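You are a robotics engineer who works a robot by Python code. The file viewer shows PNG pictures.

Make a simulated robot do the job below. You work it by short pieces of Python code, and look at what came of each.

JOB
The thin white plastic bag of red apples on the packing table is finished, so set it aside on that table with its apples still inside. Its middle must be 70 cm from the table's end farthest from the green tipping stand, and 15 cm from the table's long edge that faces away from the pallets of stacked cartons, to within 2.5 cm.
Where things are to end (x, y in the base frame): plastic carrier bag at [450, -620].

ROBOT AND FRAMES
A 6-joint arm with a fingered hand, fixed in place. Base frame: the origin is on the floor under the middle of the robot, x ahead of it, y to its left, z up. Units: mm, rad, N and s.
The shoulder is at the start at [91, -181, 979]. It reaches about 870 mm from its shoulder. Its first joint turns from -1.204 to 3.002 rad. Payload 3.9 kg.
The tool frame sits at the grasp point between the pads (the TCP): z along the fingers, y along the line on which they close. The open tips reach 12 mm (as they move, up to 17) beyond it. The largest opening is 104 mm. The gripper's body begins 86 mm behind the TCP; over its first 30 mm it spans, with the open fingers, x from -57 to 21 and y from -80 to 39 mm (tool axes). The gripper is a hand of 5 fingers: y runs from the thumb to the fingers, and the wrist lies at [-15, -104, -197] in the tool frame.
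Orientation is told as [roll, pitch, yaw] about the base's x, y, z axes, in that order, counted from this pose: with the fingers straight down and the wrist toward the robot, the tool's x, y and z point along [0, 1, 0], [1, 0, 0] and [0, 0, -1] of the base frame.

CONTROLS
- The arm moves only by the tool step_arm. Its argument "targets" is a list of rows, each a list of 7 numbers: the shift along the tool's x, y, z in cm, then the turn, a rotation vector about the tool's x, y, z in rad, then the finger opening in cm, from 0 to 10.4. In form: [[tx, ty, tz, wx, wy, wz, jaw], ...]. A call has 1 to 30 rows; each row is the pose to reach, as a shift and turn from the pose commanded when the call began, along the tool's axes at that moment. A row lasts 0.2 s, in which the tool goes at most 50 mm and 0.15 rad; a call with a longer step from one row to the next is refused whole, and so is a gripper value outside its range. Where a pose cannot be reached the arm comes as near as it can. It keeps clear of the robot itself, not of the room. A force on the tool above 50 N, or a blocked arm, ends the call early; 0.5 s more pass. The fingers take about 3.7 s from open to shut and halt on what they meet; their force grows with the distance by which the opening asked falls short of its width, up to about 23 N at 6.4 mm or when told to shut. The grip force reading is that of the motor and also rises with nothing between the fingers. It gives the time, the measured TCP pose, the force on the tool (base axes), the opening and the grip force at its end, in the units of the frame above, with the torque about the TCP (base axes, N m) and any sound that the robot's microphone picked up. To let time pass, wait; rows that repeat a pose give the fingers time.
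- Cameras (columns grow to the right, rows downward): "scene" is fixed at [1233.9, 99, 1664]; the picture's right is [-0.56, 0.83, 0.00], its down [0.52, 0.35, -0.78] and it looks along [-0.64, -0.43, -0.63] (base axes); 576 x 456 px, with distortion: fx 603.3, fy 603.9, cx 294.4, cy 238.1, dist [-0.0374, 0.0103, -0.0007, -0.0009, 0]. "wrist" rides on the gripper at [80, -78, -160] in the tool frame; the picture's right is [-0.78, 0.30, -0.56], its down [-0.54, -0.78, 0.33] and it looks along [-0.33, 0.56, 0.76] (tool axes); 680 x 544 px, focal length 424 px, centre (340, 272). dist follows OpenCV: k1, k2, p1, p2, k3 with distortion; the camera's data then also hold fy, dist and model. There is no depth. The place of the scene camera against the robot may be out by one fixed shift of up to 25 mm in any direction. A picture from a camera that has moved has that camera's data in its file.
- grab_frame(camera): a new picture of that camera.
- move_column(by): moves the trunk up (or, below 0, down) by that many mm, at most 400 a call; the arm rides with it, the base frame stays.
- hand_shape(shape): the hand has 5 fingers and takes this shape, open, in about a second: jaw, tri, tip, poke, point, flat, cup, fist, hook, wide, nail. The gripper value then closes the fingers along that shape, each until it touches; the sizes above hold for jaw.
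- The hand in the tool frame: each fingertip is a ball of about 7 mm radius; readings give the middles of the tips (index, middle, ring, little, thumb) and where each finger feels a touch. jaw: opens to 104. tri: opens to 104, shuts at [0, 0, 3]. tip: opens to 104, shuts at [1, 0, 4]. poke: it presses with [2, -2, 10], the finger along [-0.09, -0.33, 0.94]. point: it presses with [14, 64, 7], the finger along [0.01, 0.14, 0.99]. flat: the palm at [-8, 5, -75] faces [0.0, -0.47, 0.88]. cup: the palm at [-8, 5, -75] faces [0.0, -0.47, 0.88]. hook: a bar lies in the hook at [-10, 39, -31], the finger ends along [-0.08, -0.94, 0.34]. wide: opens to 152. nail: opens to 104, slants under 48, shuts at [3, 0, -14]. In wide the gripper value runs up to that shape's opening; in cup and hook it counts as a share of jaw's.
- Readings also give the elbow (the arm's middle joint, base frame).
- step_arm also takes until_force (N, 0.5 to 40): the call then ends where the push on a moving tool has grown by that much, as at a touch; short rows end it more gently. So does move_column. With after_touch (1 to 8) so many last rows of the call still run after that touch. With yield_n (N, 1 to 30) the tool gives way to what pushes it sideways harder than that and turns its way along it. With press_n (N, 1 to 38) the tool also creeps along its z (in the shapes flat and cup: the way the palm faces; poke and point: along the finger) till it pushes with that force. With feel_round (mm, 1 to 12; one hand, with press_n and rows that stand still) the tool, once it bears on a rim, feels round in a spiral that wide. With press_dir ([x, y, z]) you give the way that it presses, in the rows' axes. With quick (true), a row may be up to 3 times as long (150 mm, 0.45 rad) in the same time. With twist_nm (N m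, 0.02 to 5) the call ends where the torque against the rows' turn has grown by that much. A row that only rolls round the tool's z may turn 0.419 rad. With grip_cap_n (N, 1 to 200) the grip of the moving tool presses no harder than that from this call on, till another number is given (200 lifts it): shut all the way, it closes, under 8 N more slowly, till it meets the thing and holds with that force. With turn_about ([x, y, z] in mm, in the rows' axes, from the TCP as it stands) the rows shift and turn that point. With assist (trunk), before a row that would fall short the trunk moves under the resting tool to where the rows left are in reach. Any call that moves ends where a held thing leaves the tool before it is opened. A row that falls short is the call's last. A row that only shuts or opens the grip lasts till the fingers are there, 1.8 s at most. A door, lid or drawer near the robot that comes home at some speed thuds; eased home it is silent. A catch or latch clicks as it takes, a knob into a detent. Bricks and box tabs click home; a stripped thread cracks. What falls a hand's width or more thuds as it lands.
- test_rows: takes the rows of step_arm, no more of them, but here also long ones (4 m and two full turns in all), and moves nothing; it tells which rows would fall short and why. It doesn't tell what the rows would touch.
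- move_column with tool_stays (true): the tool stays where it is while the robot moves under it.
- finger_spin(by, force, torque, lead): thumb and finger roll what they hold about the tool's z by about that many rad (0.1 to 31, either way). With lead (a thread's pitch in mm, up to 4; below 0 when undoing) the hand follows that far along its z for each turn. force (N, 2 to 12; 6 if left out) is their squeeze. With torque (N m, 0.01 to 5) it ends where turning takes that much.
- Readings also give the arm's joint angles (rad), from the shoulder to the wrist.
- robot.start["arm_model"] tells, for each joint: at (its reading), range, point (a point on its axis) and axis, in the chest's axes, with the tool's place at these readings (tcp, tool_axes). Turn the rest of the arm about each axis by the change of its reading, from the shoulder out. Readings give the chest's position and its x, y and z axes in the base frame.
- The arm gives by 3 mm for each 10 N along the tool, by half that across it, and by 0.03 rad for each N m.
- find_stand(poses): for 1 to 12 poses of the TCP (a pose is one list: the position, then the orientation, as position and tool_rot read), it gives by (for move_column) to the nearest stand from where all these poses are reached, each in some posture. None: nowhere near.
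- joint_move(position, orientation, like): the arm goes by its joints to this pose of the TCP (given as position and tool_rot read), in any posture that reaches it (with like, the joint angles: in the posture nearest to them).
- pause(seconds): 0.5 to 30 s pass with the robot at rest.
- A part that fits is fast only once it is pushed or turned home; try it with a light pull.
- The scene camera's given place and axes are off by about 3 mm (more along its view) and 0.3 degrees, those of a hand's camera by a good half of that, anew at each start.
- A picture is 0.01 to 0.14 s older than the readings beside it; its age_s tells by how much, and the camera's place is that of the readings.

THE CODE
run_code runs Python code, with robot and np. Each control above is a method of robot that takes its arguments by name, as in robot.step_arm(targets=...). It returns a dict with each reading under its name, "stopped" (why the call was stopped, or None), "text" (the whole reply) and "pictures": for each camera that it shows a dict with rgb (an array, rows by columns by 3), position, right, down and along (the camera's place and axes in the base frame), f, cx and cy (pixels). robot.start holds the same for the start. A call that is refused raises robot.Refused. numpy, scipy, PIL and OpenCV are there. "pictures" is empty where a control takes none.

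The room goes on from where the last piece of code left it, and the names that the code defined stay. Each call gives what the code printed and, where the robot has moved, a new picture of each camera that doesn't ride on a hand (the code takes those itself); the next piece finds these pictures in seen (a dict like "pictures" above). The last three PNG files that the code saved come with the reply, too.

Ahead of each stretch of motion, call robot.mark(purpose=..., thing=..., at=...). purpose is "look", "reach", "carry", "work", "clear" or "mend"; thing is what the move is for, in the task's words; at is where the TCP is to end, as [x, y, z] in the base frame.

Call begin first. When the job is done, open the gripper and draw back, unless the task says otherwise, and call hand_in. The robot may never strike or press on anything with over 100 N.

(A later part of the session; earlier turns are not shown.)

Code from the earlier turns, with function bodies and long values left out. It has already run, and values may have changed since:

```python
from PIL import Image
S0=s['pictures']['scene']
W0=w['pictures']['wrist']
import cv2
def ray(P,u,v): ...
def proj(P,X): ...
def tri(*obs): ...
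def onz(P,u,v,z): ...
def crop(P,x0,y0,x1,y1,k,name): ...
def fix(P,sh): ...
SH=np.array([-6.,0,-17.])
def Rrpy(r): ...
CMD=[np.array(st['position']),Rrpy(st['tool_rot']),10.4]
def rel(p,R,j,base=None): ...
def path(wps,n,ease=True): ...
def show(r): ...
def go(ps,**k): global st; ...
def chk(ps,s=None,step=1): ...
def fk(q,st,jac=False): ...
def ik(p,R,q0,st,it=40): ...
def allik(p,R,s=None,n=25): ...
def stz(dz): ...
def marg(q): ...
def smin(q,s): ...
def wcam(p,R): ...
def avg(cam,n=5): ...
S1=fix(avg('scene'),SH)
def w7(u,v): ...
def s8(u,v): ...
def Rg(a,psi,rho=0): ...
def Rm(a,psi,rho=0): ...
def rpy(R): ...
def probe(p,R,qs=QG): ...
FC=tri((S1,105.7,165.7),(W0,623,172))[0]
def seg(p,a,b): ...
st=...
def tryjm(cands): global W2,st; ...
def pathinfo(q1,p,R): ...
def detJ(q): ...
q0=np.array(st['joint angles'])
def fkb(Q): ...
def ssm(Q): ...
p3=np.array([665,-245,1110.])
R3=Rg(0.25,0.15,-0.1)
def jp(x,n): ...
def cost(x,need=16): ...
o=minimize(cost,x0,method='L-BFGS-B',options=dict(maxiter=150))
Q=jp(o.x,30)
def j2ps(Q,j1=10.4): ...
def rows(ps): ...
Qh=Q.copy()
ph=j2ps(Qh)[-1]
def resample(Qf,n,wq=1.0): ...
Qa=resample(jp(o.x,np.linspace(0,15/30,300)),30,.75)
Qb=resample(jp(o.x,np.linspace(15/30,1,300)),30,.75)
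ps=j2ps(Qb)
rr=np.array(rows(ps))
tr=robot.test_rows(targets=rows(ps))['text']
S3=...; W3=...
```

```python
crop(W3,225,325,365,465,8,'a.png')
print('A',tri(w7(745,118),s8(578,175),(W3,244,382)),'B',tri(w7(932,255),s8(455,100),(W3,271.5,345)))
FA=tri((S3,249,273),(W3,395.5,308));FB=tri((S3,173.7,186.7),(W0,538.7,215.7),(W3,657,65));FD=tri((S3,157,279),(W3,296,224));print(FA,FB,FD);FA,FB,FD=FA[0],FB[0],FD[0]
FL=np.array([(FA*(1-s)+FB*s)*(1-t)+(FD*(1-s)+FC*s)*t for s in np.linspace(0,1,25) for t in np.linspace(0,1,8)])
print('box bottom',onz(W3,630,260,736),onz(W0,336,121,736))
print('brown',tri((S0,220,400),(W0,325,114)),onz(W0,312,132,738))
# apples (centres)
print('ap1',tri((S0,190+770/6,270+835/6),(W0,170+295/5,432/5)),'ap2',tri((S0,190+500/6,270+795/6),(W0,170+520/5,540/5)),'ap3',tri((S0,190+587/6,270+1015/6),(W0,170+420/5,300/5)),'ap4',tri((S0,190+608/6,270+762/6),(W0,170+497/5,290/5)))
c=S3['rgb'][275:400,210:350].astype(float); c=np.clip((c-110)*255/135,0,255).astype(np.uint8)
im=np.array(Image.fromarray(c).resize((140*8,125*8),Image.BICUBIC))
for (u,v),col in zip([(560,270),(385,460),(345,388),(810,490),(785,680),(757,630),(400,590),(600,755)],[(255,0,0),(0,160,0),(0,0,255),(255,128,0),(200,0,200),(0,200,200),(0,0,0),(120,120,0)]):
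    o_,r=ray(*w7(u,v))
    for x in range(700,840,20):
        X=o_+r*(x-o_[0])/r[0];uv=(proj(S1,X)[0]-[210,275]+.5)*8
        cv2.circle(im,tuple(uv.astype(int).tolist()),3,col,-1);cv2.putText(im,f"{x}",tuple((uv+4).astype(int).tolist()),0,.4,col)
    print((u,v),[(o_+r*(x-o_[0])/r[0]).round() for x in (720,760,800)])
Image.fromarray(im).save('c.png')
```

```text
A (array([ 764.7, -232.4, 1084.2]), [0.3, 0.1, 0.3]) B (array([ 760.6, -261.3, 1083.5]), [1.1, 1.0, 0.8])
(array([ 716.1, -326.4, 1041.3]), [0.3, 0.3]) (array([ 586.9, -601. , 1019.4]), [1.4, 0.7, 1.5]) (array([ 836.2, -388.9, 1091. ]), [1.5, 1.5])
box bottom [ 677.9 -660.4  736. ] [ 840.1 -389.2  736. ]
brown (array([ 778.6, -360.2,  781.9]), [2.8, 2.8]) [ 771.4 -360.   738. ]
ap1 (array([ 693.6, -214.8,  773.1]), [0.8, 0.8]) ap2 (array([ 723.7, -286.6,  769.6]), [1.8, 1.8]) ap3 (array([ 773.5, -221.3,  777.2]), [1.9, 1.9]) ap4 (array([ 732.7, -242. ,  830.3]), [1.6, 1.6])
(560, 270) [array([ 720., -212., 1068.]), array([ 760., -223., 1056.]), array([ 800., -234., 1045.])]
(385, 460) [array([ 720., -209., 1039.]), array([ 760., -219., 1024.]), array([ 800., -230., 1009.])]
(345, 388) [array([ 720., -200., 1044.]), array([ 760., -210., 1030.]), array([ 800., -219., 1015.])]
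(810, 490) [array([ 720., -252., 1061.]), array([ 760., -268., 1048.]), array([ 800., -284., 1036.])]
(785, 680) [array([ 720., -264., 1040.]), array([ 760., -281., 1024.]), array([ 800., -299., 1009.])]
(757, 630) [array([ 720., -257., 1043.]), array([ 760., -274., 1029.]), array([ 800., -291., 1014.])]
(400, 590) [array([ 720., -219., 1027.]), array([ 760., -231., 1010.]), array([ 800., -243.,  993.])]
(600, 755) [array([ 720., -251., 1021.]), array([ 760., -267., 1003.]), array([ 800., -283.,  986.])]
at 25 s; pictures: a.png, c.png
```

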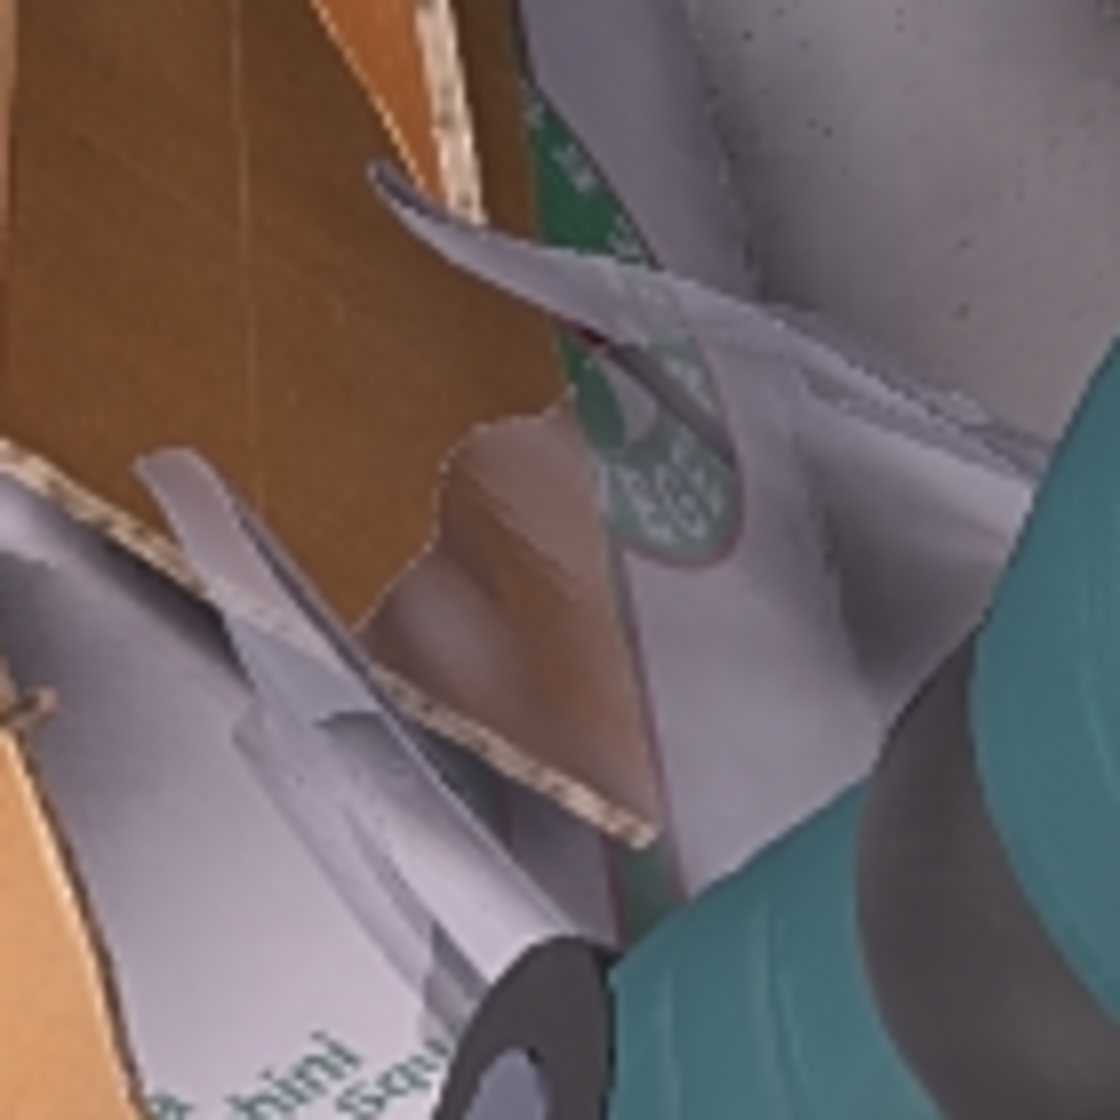

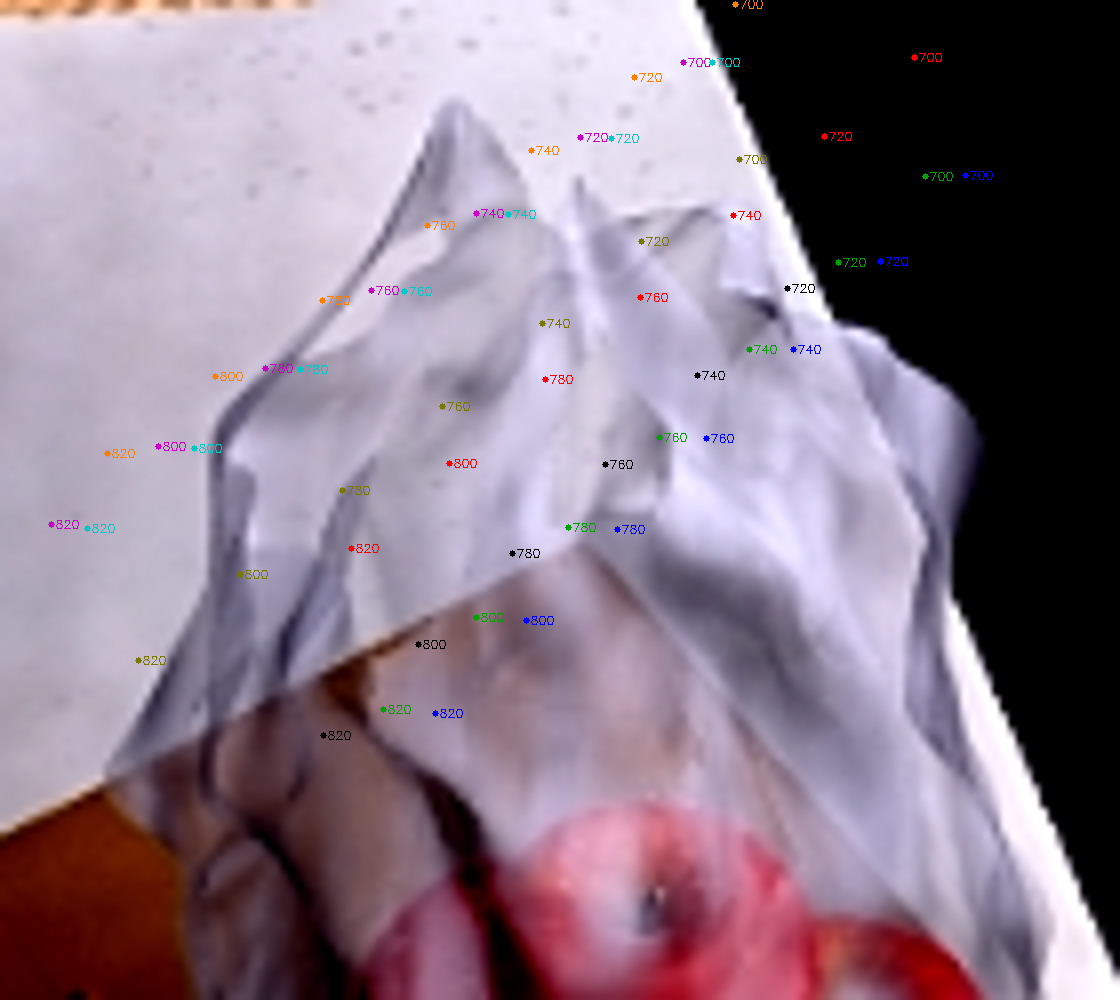

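```python
def handpts(j):
    k=(10.4-j)*5
    return np.array([[x,y,z] for x in(-58,-35,-10,20) for y,z in((68-k,5),(74-.8*k,-20),(74-.6*k,-45),(60-.3*k,-70),(39,-90))])
def clear(ps): return [round(np.linalg.norm((handpts(j)@R.T+p)[:,None]-FL,axis=2).min()) for p,R,j in ps]
pG=np.array([760,-244,1042.]);RG=Rg(0.25,-0.17)
ps=path([([712,-236,1072],Rg(.25,-0.02,-0.03),9.0),(pG,RG,8.4)],10)
print(clear(ps));chk(ps,step=2)
car=[(np.array(p,float),R,0.) for p,R in [([735,-240,1080],Rg(.25,-.17)),([725,-238,1120],Rg(.22,-.17)),([630,-265,1125],Rg(.2,-.15)),([540,-370,1125],Rg(.18,-.45)),([460,-500,1125],Rg(.15,-.85)),([450,-620,1110],Rg(.15,-1.1)),([450,-620,1030],Rg(.15,-1.1)),([450,-620,1000],Rg(.15,-1.1)),([405,-540,1080],Rg(.1,-1.1))]]
chk(ps[-1:]+car)
print(robot.test_rows(targets=rows(ps+car))['text'])
```

```text
[49, 45, 40, 34, 30, 32, 26, 23, 24, 24]
[ 668. -245. 1108.] [ 1.37 -0.24  0.    1.85 -0.76 -1.46  1.41] 0.1 elb [ 387. -101.  842.] wr [ 460. -167. 1132.]
[ 684. -240. 1094.] [ 1.35 -0.27  0.    1.77 -0.85 -1.4   1.52] 0.0 elb [382. -90. 837.] wr [ 481. -149. 1121.]
[ 711. -236. 1073.] [ 1.34 -0.29  0.    1.62 -0.98 -1.34  1.71] 0.0 elb [379. -85. 835.] wr [ 518. -128. 1104.]
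[ 739. -239. 1054.] [ 1.35 -0.28  0.    1.45 -1.07 -1.31  1.9 ] 0.0 elb [382. -89. 838.] wr [ 557. -114. 1087.]
[ 757. -243. 1043.] [ 1.37 -0.26  0.    1.33 -1.12 -1.3   2.02] 0.0 elb [386. -96. 844.] wr [ 582. -109. 1078.]
[ 760. -244. 1042.] [ 1.38 -0.25  0.    1.31 -1.13 -1.3   2.04] 0.0 elb [387. -97. 845.] wr [ 586. -108. 1076.]
[ 760. -244. 1042.] [ 1.38 -0.26  0.    1.31 -1.13 -1.3   2.04] 0.1 elb [387. -96. 845.] wr [ 586. -108. 1076.]
[ 735. -240. 1080.] [ 1.43 -0.28  0.    1.38 -1.13 -1.37  1.93] 0.0 elb [391. -88. 861.] wr [ 561. -104. 1114.]
[ 725. -238. 1120.] [ 1.5  -0.29  0.    1.38 -1.13 -1.39  1.9 ] 0.0 elb [399. -86. 884.] wr [ 550. -102. 1148.]
[ 630. -265. 1125.] [ 1.41 -0.31  0.    1.8  -1.1  -1.49  1.6 ] 0.0 elb [386. -78. 856.] wr [ 452. -132. 1150.]
[ 540. -370. 1125.] [ 1.38 -0.07  0.    1.96 -1.16 -1.64  1.56] 0.0 elb [ 397. -156.  842.] wr [ 408. -190. 1146.]
[ 460. -500. 1125.] [ 1.32  0.39  0.    1.92 -1.1  -1.8   1.74] 0.0 elb [ 368. -306.  838.] wr [ 408. -283. 1140.]
[ 450. -620. 1110.] [ 1.26  0.7   0.    1.62 -0.95 -1.8   2.07] 0.0 elb [ 316. -393.  852.] wr [ 454. -397. 1125.]
[ 450. -620. 1030.] [ 0.97  0.77  0.    1.72 -0.84 -1.89  2.29] 0.0 elb [ 261. -411.  807.] wr [ 454. -397. 1045.]
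[ 450. -620. 1000.] [ 0.87  0.79  0.    1.74 -0.81 -1.91  2.38] 0.0 elb [ 242. -414.  794.] wr [ 454. -397. 1015.]
[ 405. -540. 1080.] [ 1.09  0.63  0.    1.95 -1.1  -1.95  1.97] 0.0 elb [ 300. -375.  805.] wr [ 408. -316. 1085.]
every row is in reach
fingertips at the last pose, as now bent (base frame): [[355.0, -570.0, 1086.0], [354.0, -569.0, 1069.0], [351.0, -564.0, 1052.0], [344.0, -545.0, 1039.0], [458.0, -515.0, 1080.0]]
at 25 s; pictures: scene
```

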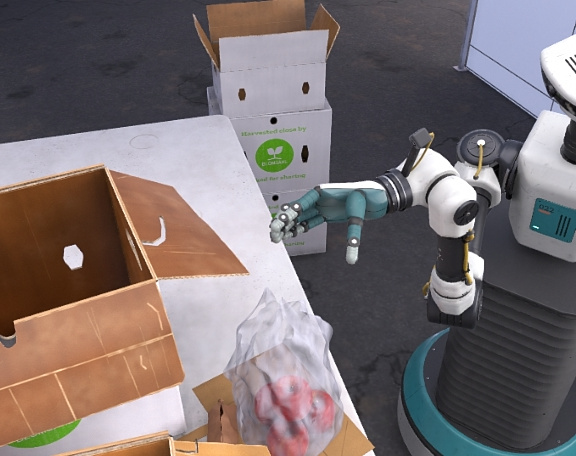

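```python
def look(sbox=(190,230,400,456)):
    W=avg('wrist',3);Sx=fix(avg('scene',3),SH)
    Image.fromarray(W['rgb']).resize((1360,1088),Image.LANCZOS).save('w.png');crop(Sx,*sbox,5,'s.png');return W,Sx
robot.mark(purpose='reach',thing='plastic bag of red apples',at=pG.tolist())
go(ps);W4,S4=look();print(proj(W4,[st['position']])*2)
```

```text
{'stopped': None, 'time': 27.4, 'position': [760.6, -243.8, 1042.1], 'tool_rot': [1.317, -0.002, -1.741], 'ft_force': [0.2, -0.7, 0.6], 'wrist_torque': [0.0, -0.03, 0.04], 'gripper_width': 87.1, 'finger_force': 0.0, 'shape': 'jaw', 'fingertips': [[6.4, 50.0, 4.4], [-11.1, 49.0, 3.9], [-27.0, 49.7, -0.2], [-43.3, 47.9, -15.4], [-0.2, -50.2, 2.8]], 'joint angles': [1.379, -0.264, 0.0, 1.307, -1.138, -1.3, 2.033], 'elbow': [383.5, -94.1, 846.5], "joints allow a turn about the tool's z of": [1.222, -4.712], 'trunk travel left (down, up)': [-107.0, 350.0], 'chest position': [56.9, -1.9, 988.2]}
[[660.2031187 703.8639456]]
at 27 s; pictures: scene, w.png, s.png
```

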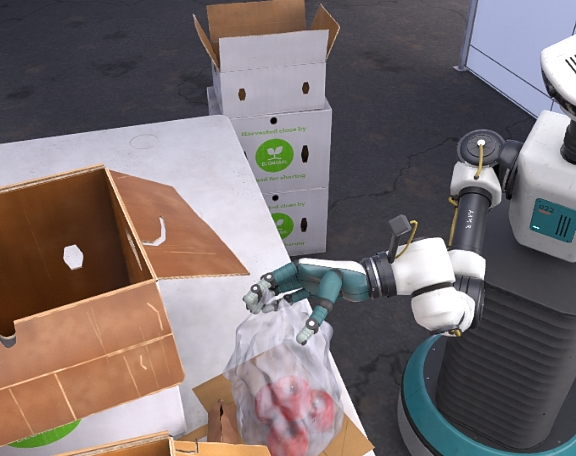

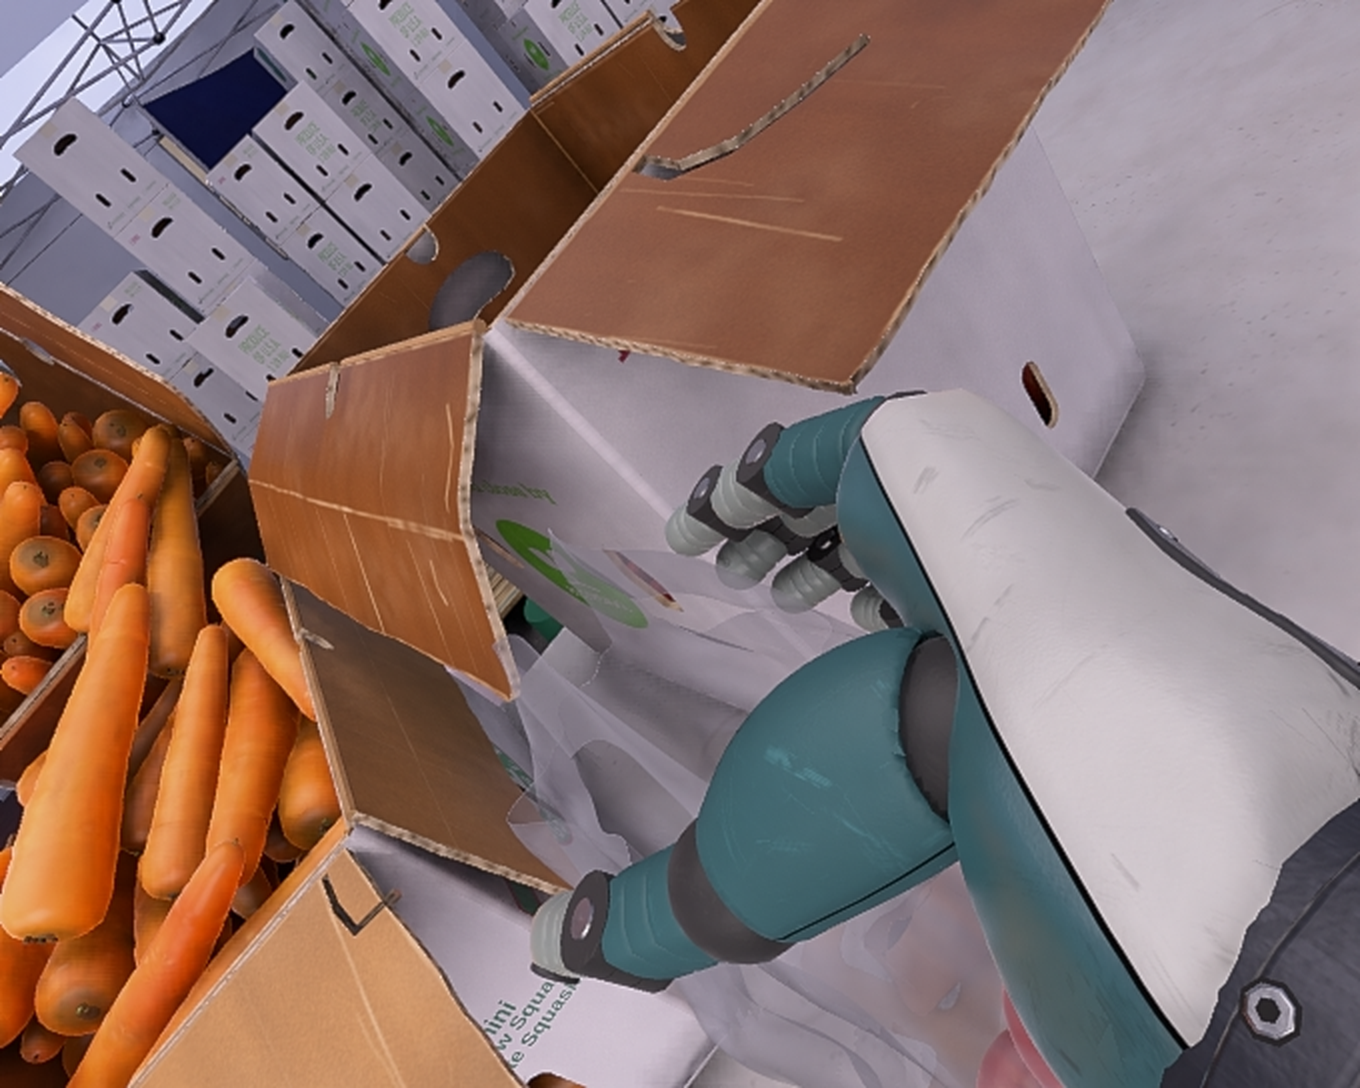

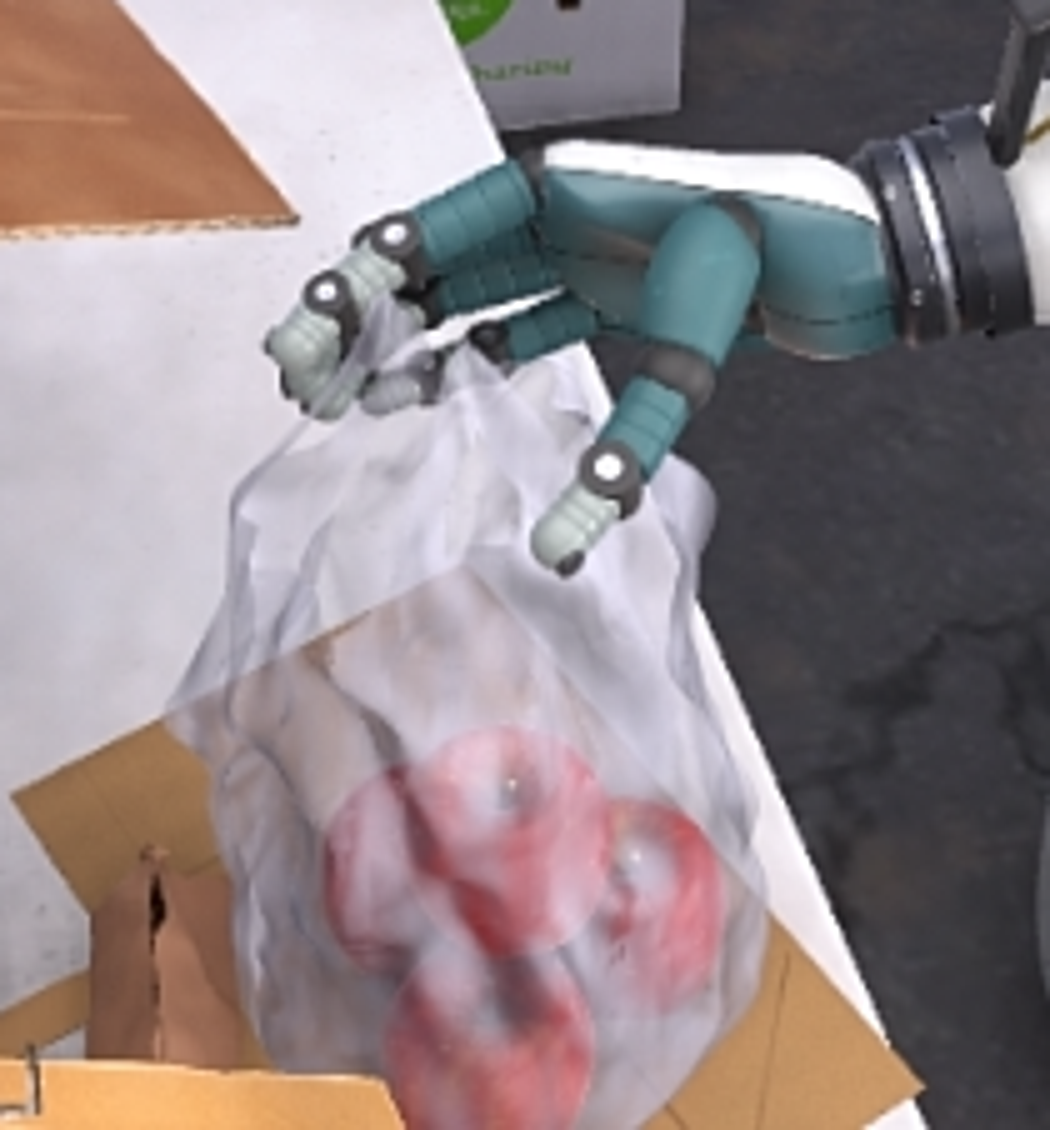

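```python
c=W4['rgb'][250:450,210:410].astype(float); c=np.clip((c-50)*255/130,0,255).astype(np.uint8)
Image.fromarray(c).resize((1200,1200),Image.BICUBIC).save('a.png')
def tool(X): return (CMD[1].T@(np.array(X)-st['position'])).round(1)
for n,ob in [('holeA top',(w7(562,272),(W4,287,372))),('holeB top',(w7(818,500),(W4,306,277),s8(432,228))),('apexA',(w7(745,118),(W4,222,333))),('apexB',(w7(932,255),(W4,261,264)))]:
    X,e=tri(*ob);print(n,X,e,tool(X))
def onty(P,u,v,y):
    o_,r=ray(P,u,v);o_=CMD[1].T@(o_-st['position']);r=CMD[1].T@r;return (o_+r*(y-o_[1])/r[1]).round(1)
for u,v,y in [(575,745,-20),(620,745,-20),(690,810,-23),(570,780,-22),(600,825,-25),(670,840,-27)]: print(onty(W4,u/2,v/2,y))
```

```text
holeA top [ 770.5 -227.8 1054.1] [1.3, 1.3] [ 13.4 -17.4   3.9]
holeB top [ 763.  -269.8 1054.2] [7.0, 10.5, 5.4] [13.4 25.2  3.6]
apexA [ 793.2 -240.8 1078.3] [0.4, 0.4] [42.9 -8.5 21.7]
apexB [ 774.9 -269.1 1081.7] [1.8, 1.8] [42.9 22.5  8. ]
[ 17.7 -20.   -5.7]
[ 13.9 -20.  -17.3]
[ -7.3 -23.  -13.5]
[ 10.  -22.    8.5]
[ -4.3 -25.   16.8]
[-10.8 -27.   -3.6]
at 27 s; pictures: a.png
```

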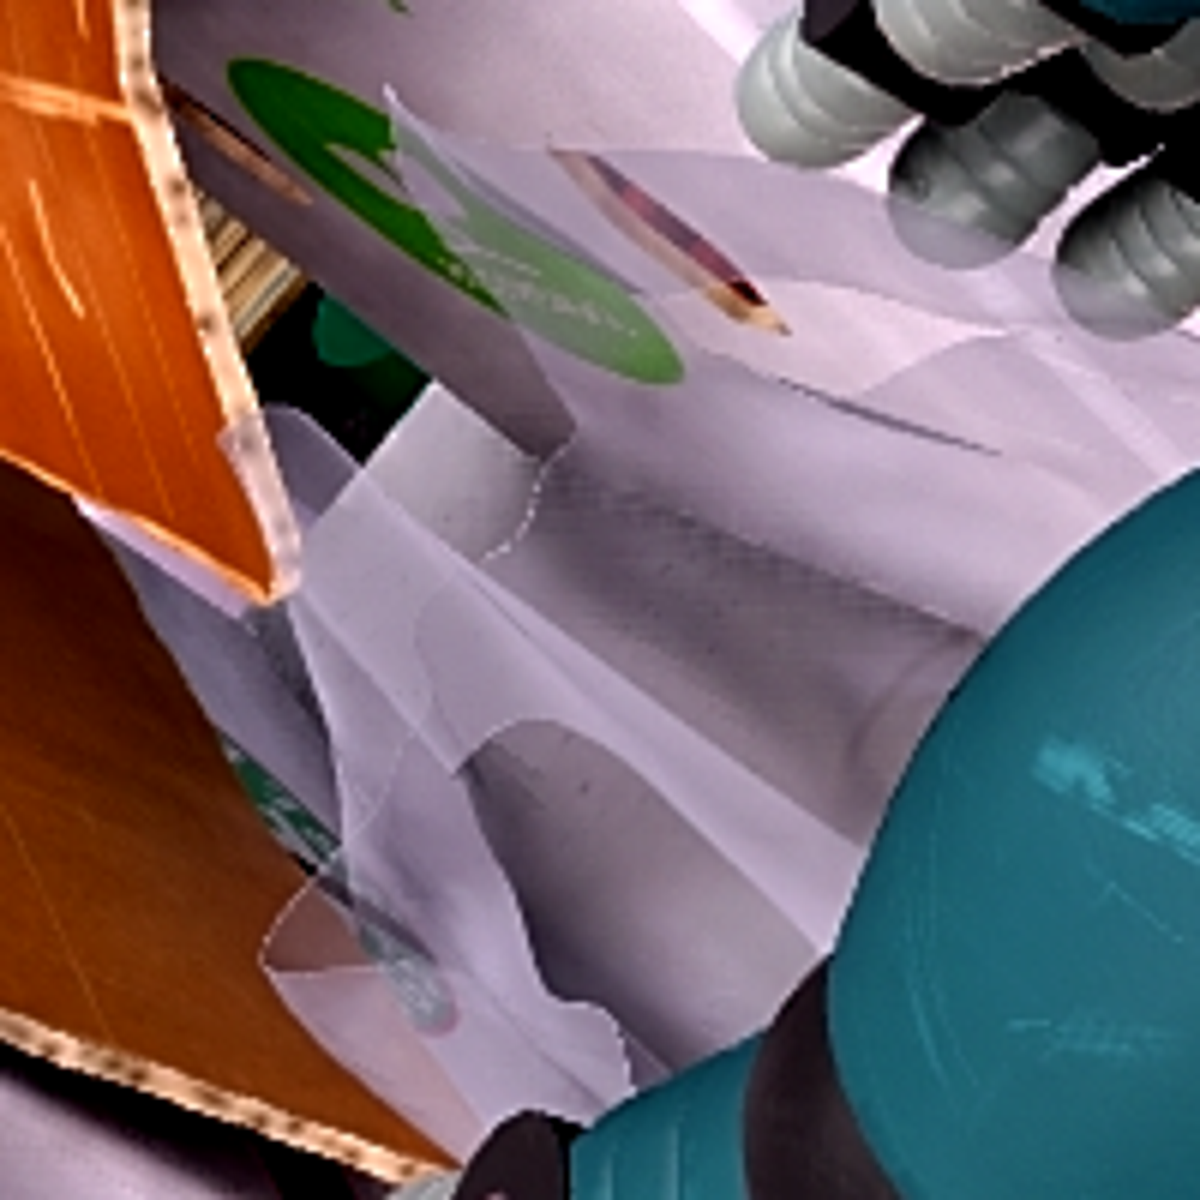

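```python
pG2=pG+[5,-2,0]
ps=[(pG+(pG2-pG)*s,RG,0.) for s in(.3,.7,1)]+[(pG2,RG,0.)]*14
robot.mark(purpose='reach',thing='plastic bag of red apples',at=pG2.tolist())
go(ps);W5,S5=look()
```

```text
{'stopped': None, 'time': 31.3, 'position': [765.1, -245.6, 1042.5], 'tool_rot': [1.317, -0.002, -1.74], 'ft_force': [0.7, -0.2, -0.4], 'mean force': [0.19, -0.12, 0.04], 'wrist_torque': [0.02, 0.0, -0.02], 'gripper_width': 0.1, 'finger_force': 22.7, 'shape': 'jaw', 'fingertips': [[6.6, 6.2, 4.9], [-7.7, -3.5, 2.0], [-27.1, -0.1, 1.5], [-42.9, 1.6, -12.6], [-1.0, -7.7, 3.2]], 'joint angles': [1.388, -0.255, 0.0, 1.288, -1.131, -1.297, 2.042], 'elbow': [388.6, -96.3, 849.7], "joints allow a turn about the tool's z of": [1.222, -4.712], 'trunk travel left (down, up)': [-107.0, 350.0], 'chest position': [57.0, -1.8, 988.2]}
at 32 s; pictures: scene, w.png, s.png
```

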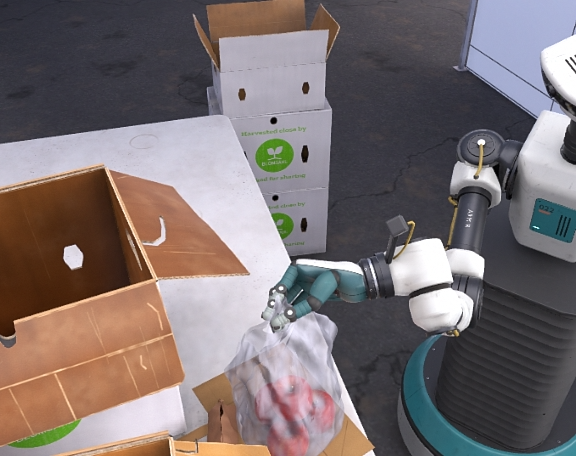

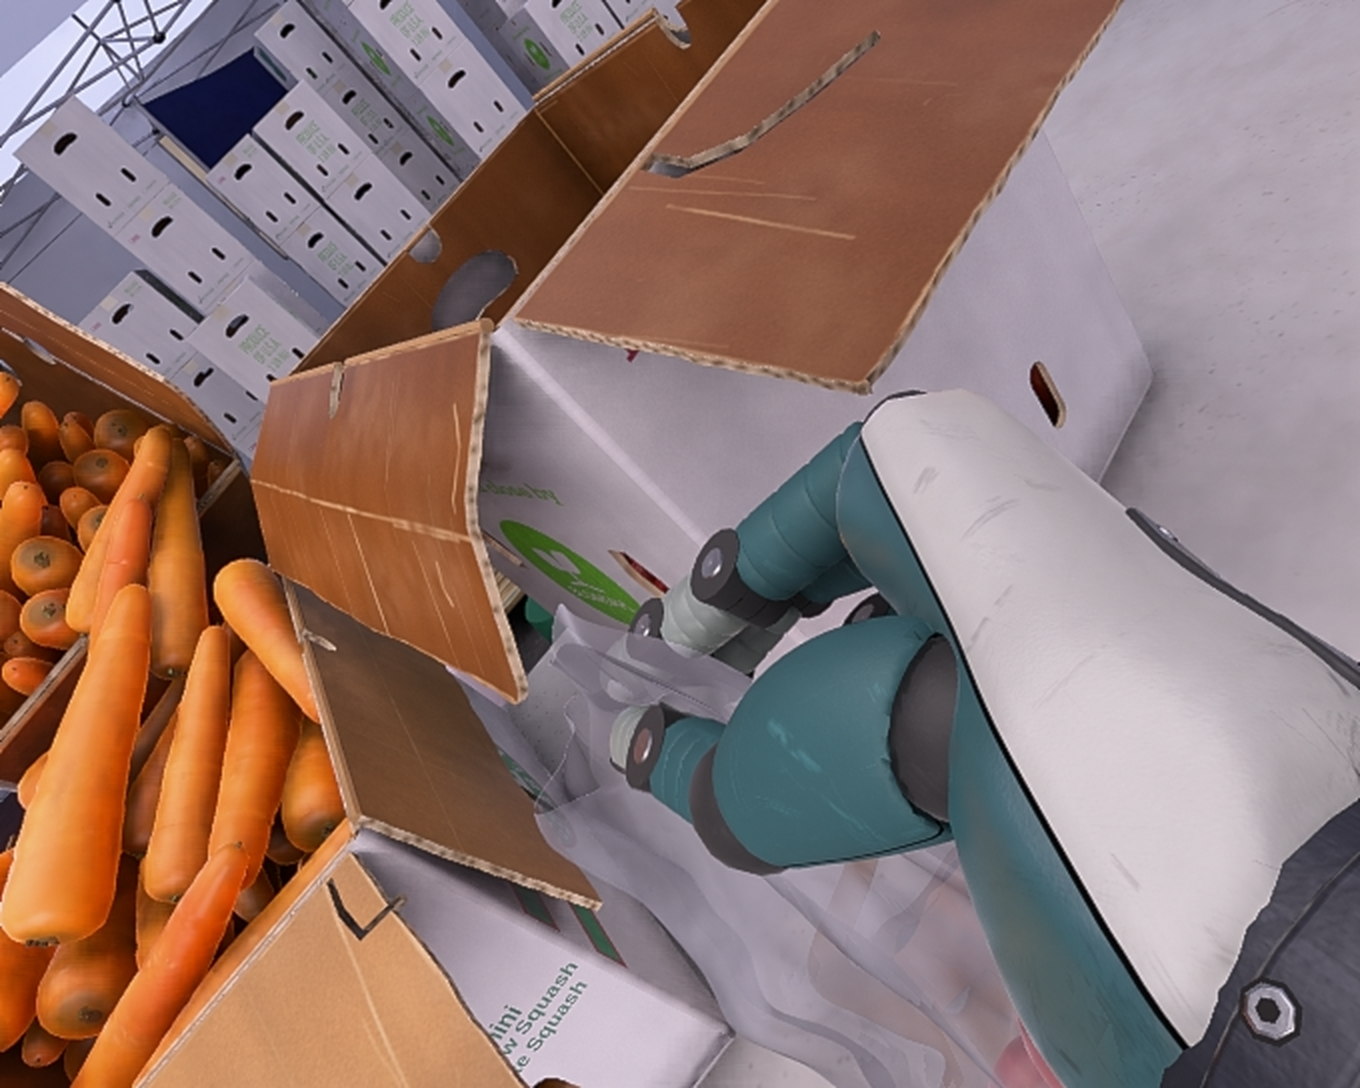

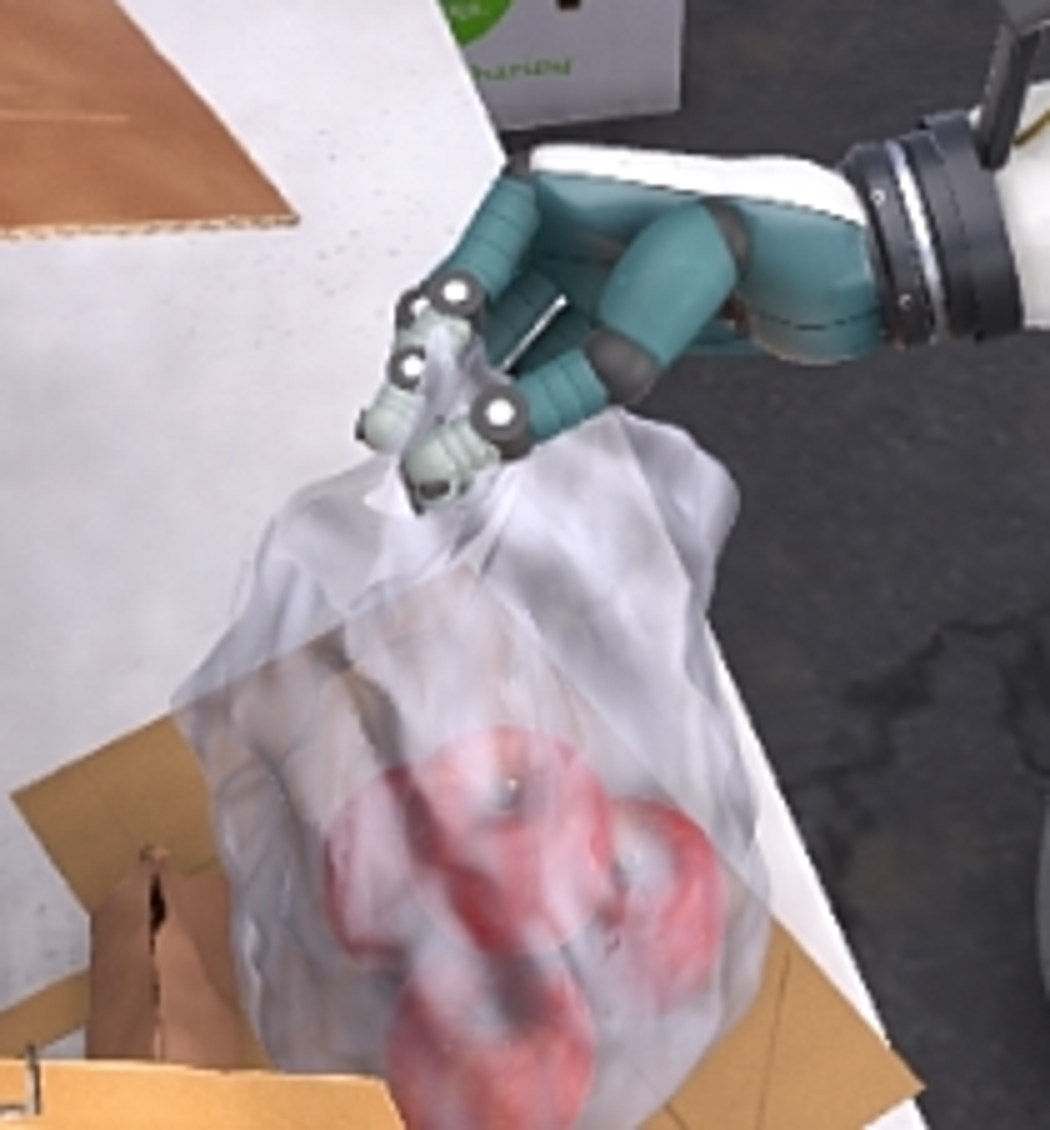

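```python
ps=path([([738,-240,1100],Rg(.24,-.17),0.)],12)
robot.mark(purpose='carry',thing='plastic bag of red apples',at=ps[-1][0].tolist())
go(ps);W6,S6=look((190,200,400,456))
```

```text
{'stopped': None, 'time': 34.7, 'position': [738.4, -240.4, 1099.0], 'tool_rot': [1.327, 0.0, -1.741], 'ft_force': [0.1, -0.1, -4.3], 'wrist_torque': [-0.01, -0.04, 0.01], 'gripper_width': 0.1, 'finger_force': 23.1, 'shape': 'jaw', 'fingertips': [[6.6, 6.2, 4.9], [-9.5, -2.8, 2.1], [-27.0, 1.4, 1.5], [-43.2, 1.1, -10.9], [-0.7, -6.8, 2.0]], 'joint angles': [1.482, -0.284, 0.0, 1.347, -1.127, -1.382, 1.923], 'elbow': [395.1, -86.4, 878.4], "joints allow a turn about the tool's z of": [1.222, -4.189], 'trunk travel left (down, up)': [-107.0, 350.0], 'chest position': [58.3, -2.3, 988.9]}
at 35 s; pictures: scene, w.png, s.png
```

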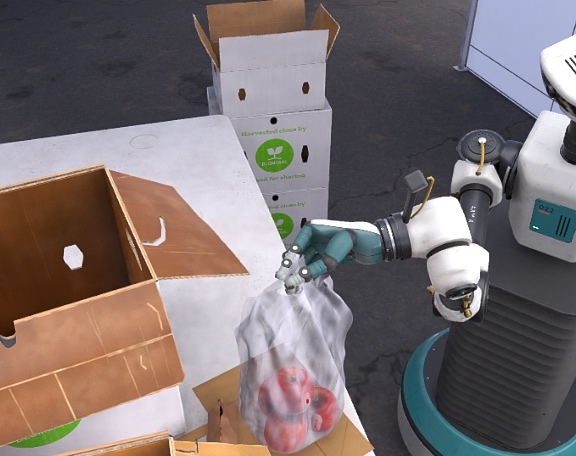

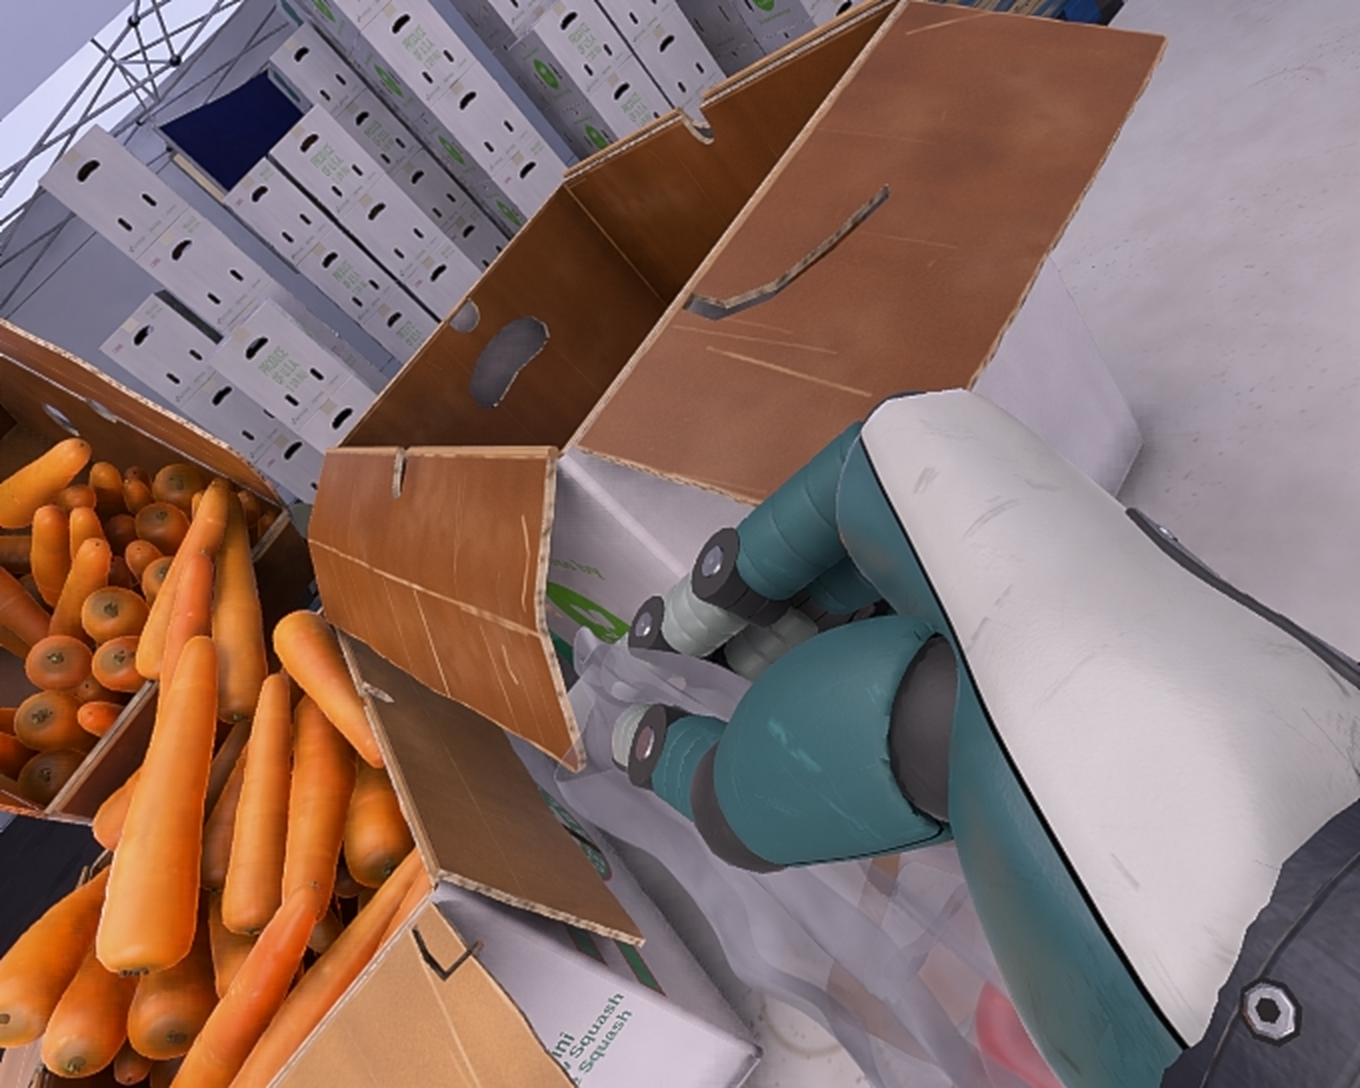

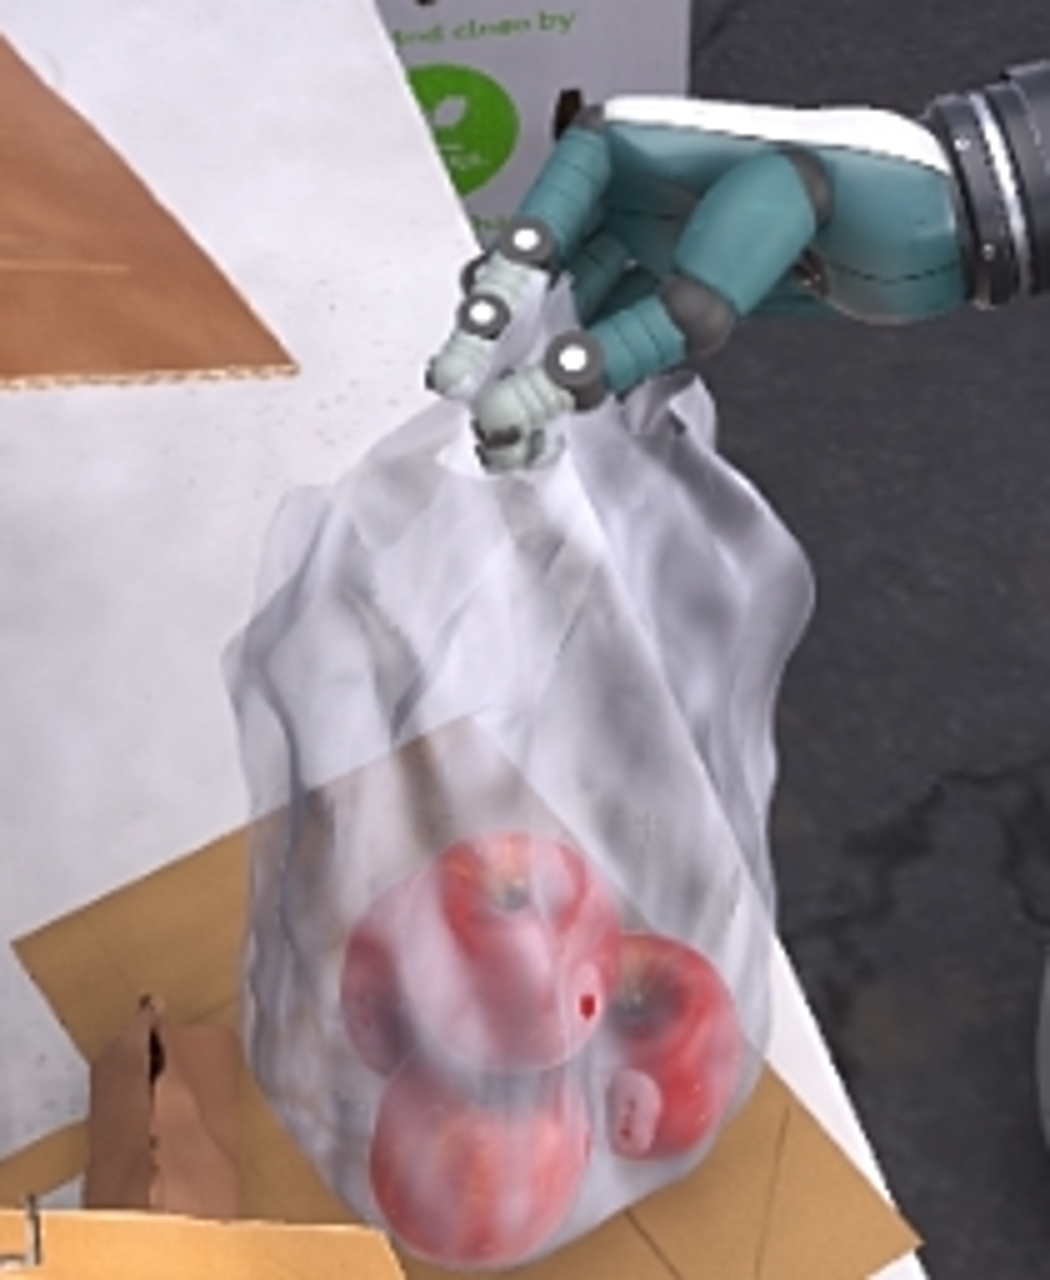

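```python
ps=path([([730,-236,1142],Rg(.22,-.17),0.)],8)
robot.mark(purpose='carry',thing='plastic bag of red apples',at=ps[-1][0].tolist())
go(ps);W7,S7=look((190,190,400,456))
print(proj(S7,[[730,-236,z] for z in (1142,900,850,800,760,736)]).round())
```

```text
{'stopped': None, 'time': 37.0, 'position': [730.7, -236.3, 1141.4], 'tool_rot': [1.346, 0.0, -1.739], 'ft_force': [0.0, -0.5, -5.3], 'wrist_torque': [0.0, -0.03, 0.01], 'gripper_width': 0.1, 'finger_force': 23.8, 'shape': 'jaw', 'fingertips': [[6.6, 6.2, 4.9], [-9.5, -2.8, 2.1], [-27.0, 1.4, 1.5], [-43.2, 1.1, -10.9], [-0.7, -6.8, 2.0]], 'joint angles': [1.573, -0.288, 0.0, 1.318, -1.124, -1.414, 1.897], 'elbow': [403.0, -83.8, 907.0], "joints allow a turn about the tool's z of": [1.222, -4.014], 'trunk travel left (down, up)': [-107.0, 350.0], 'chest position': [58.3, -2.3, 988.9]}
[[294. 248.]
 [294. 367.]
 [294. 387.]
 [294. 405.]
 [294. 419.]
 [294. 427.]]
at 38 s; pictures: scene, w.png, s.png
```

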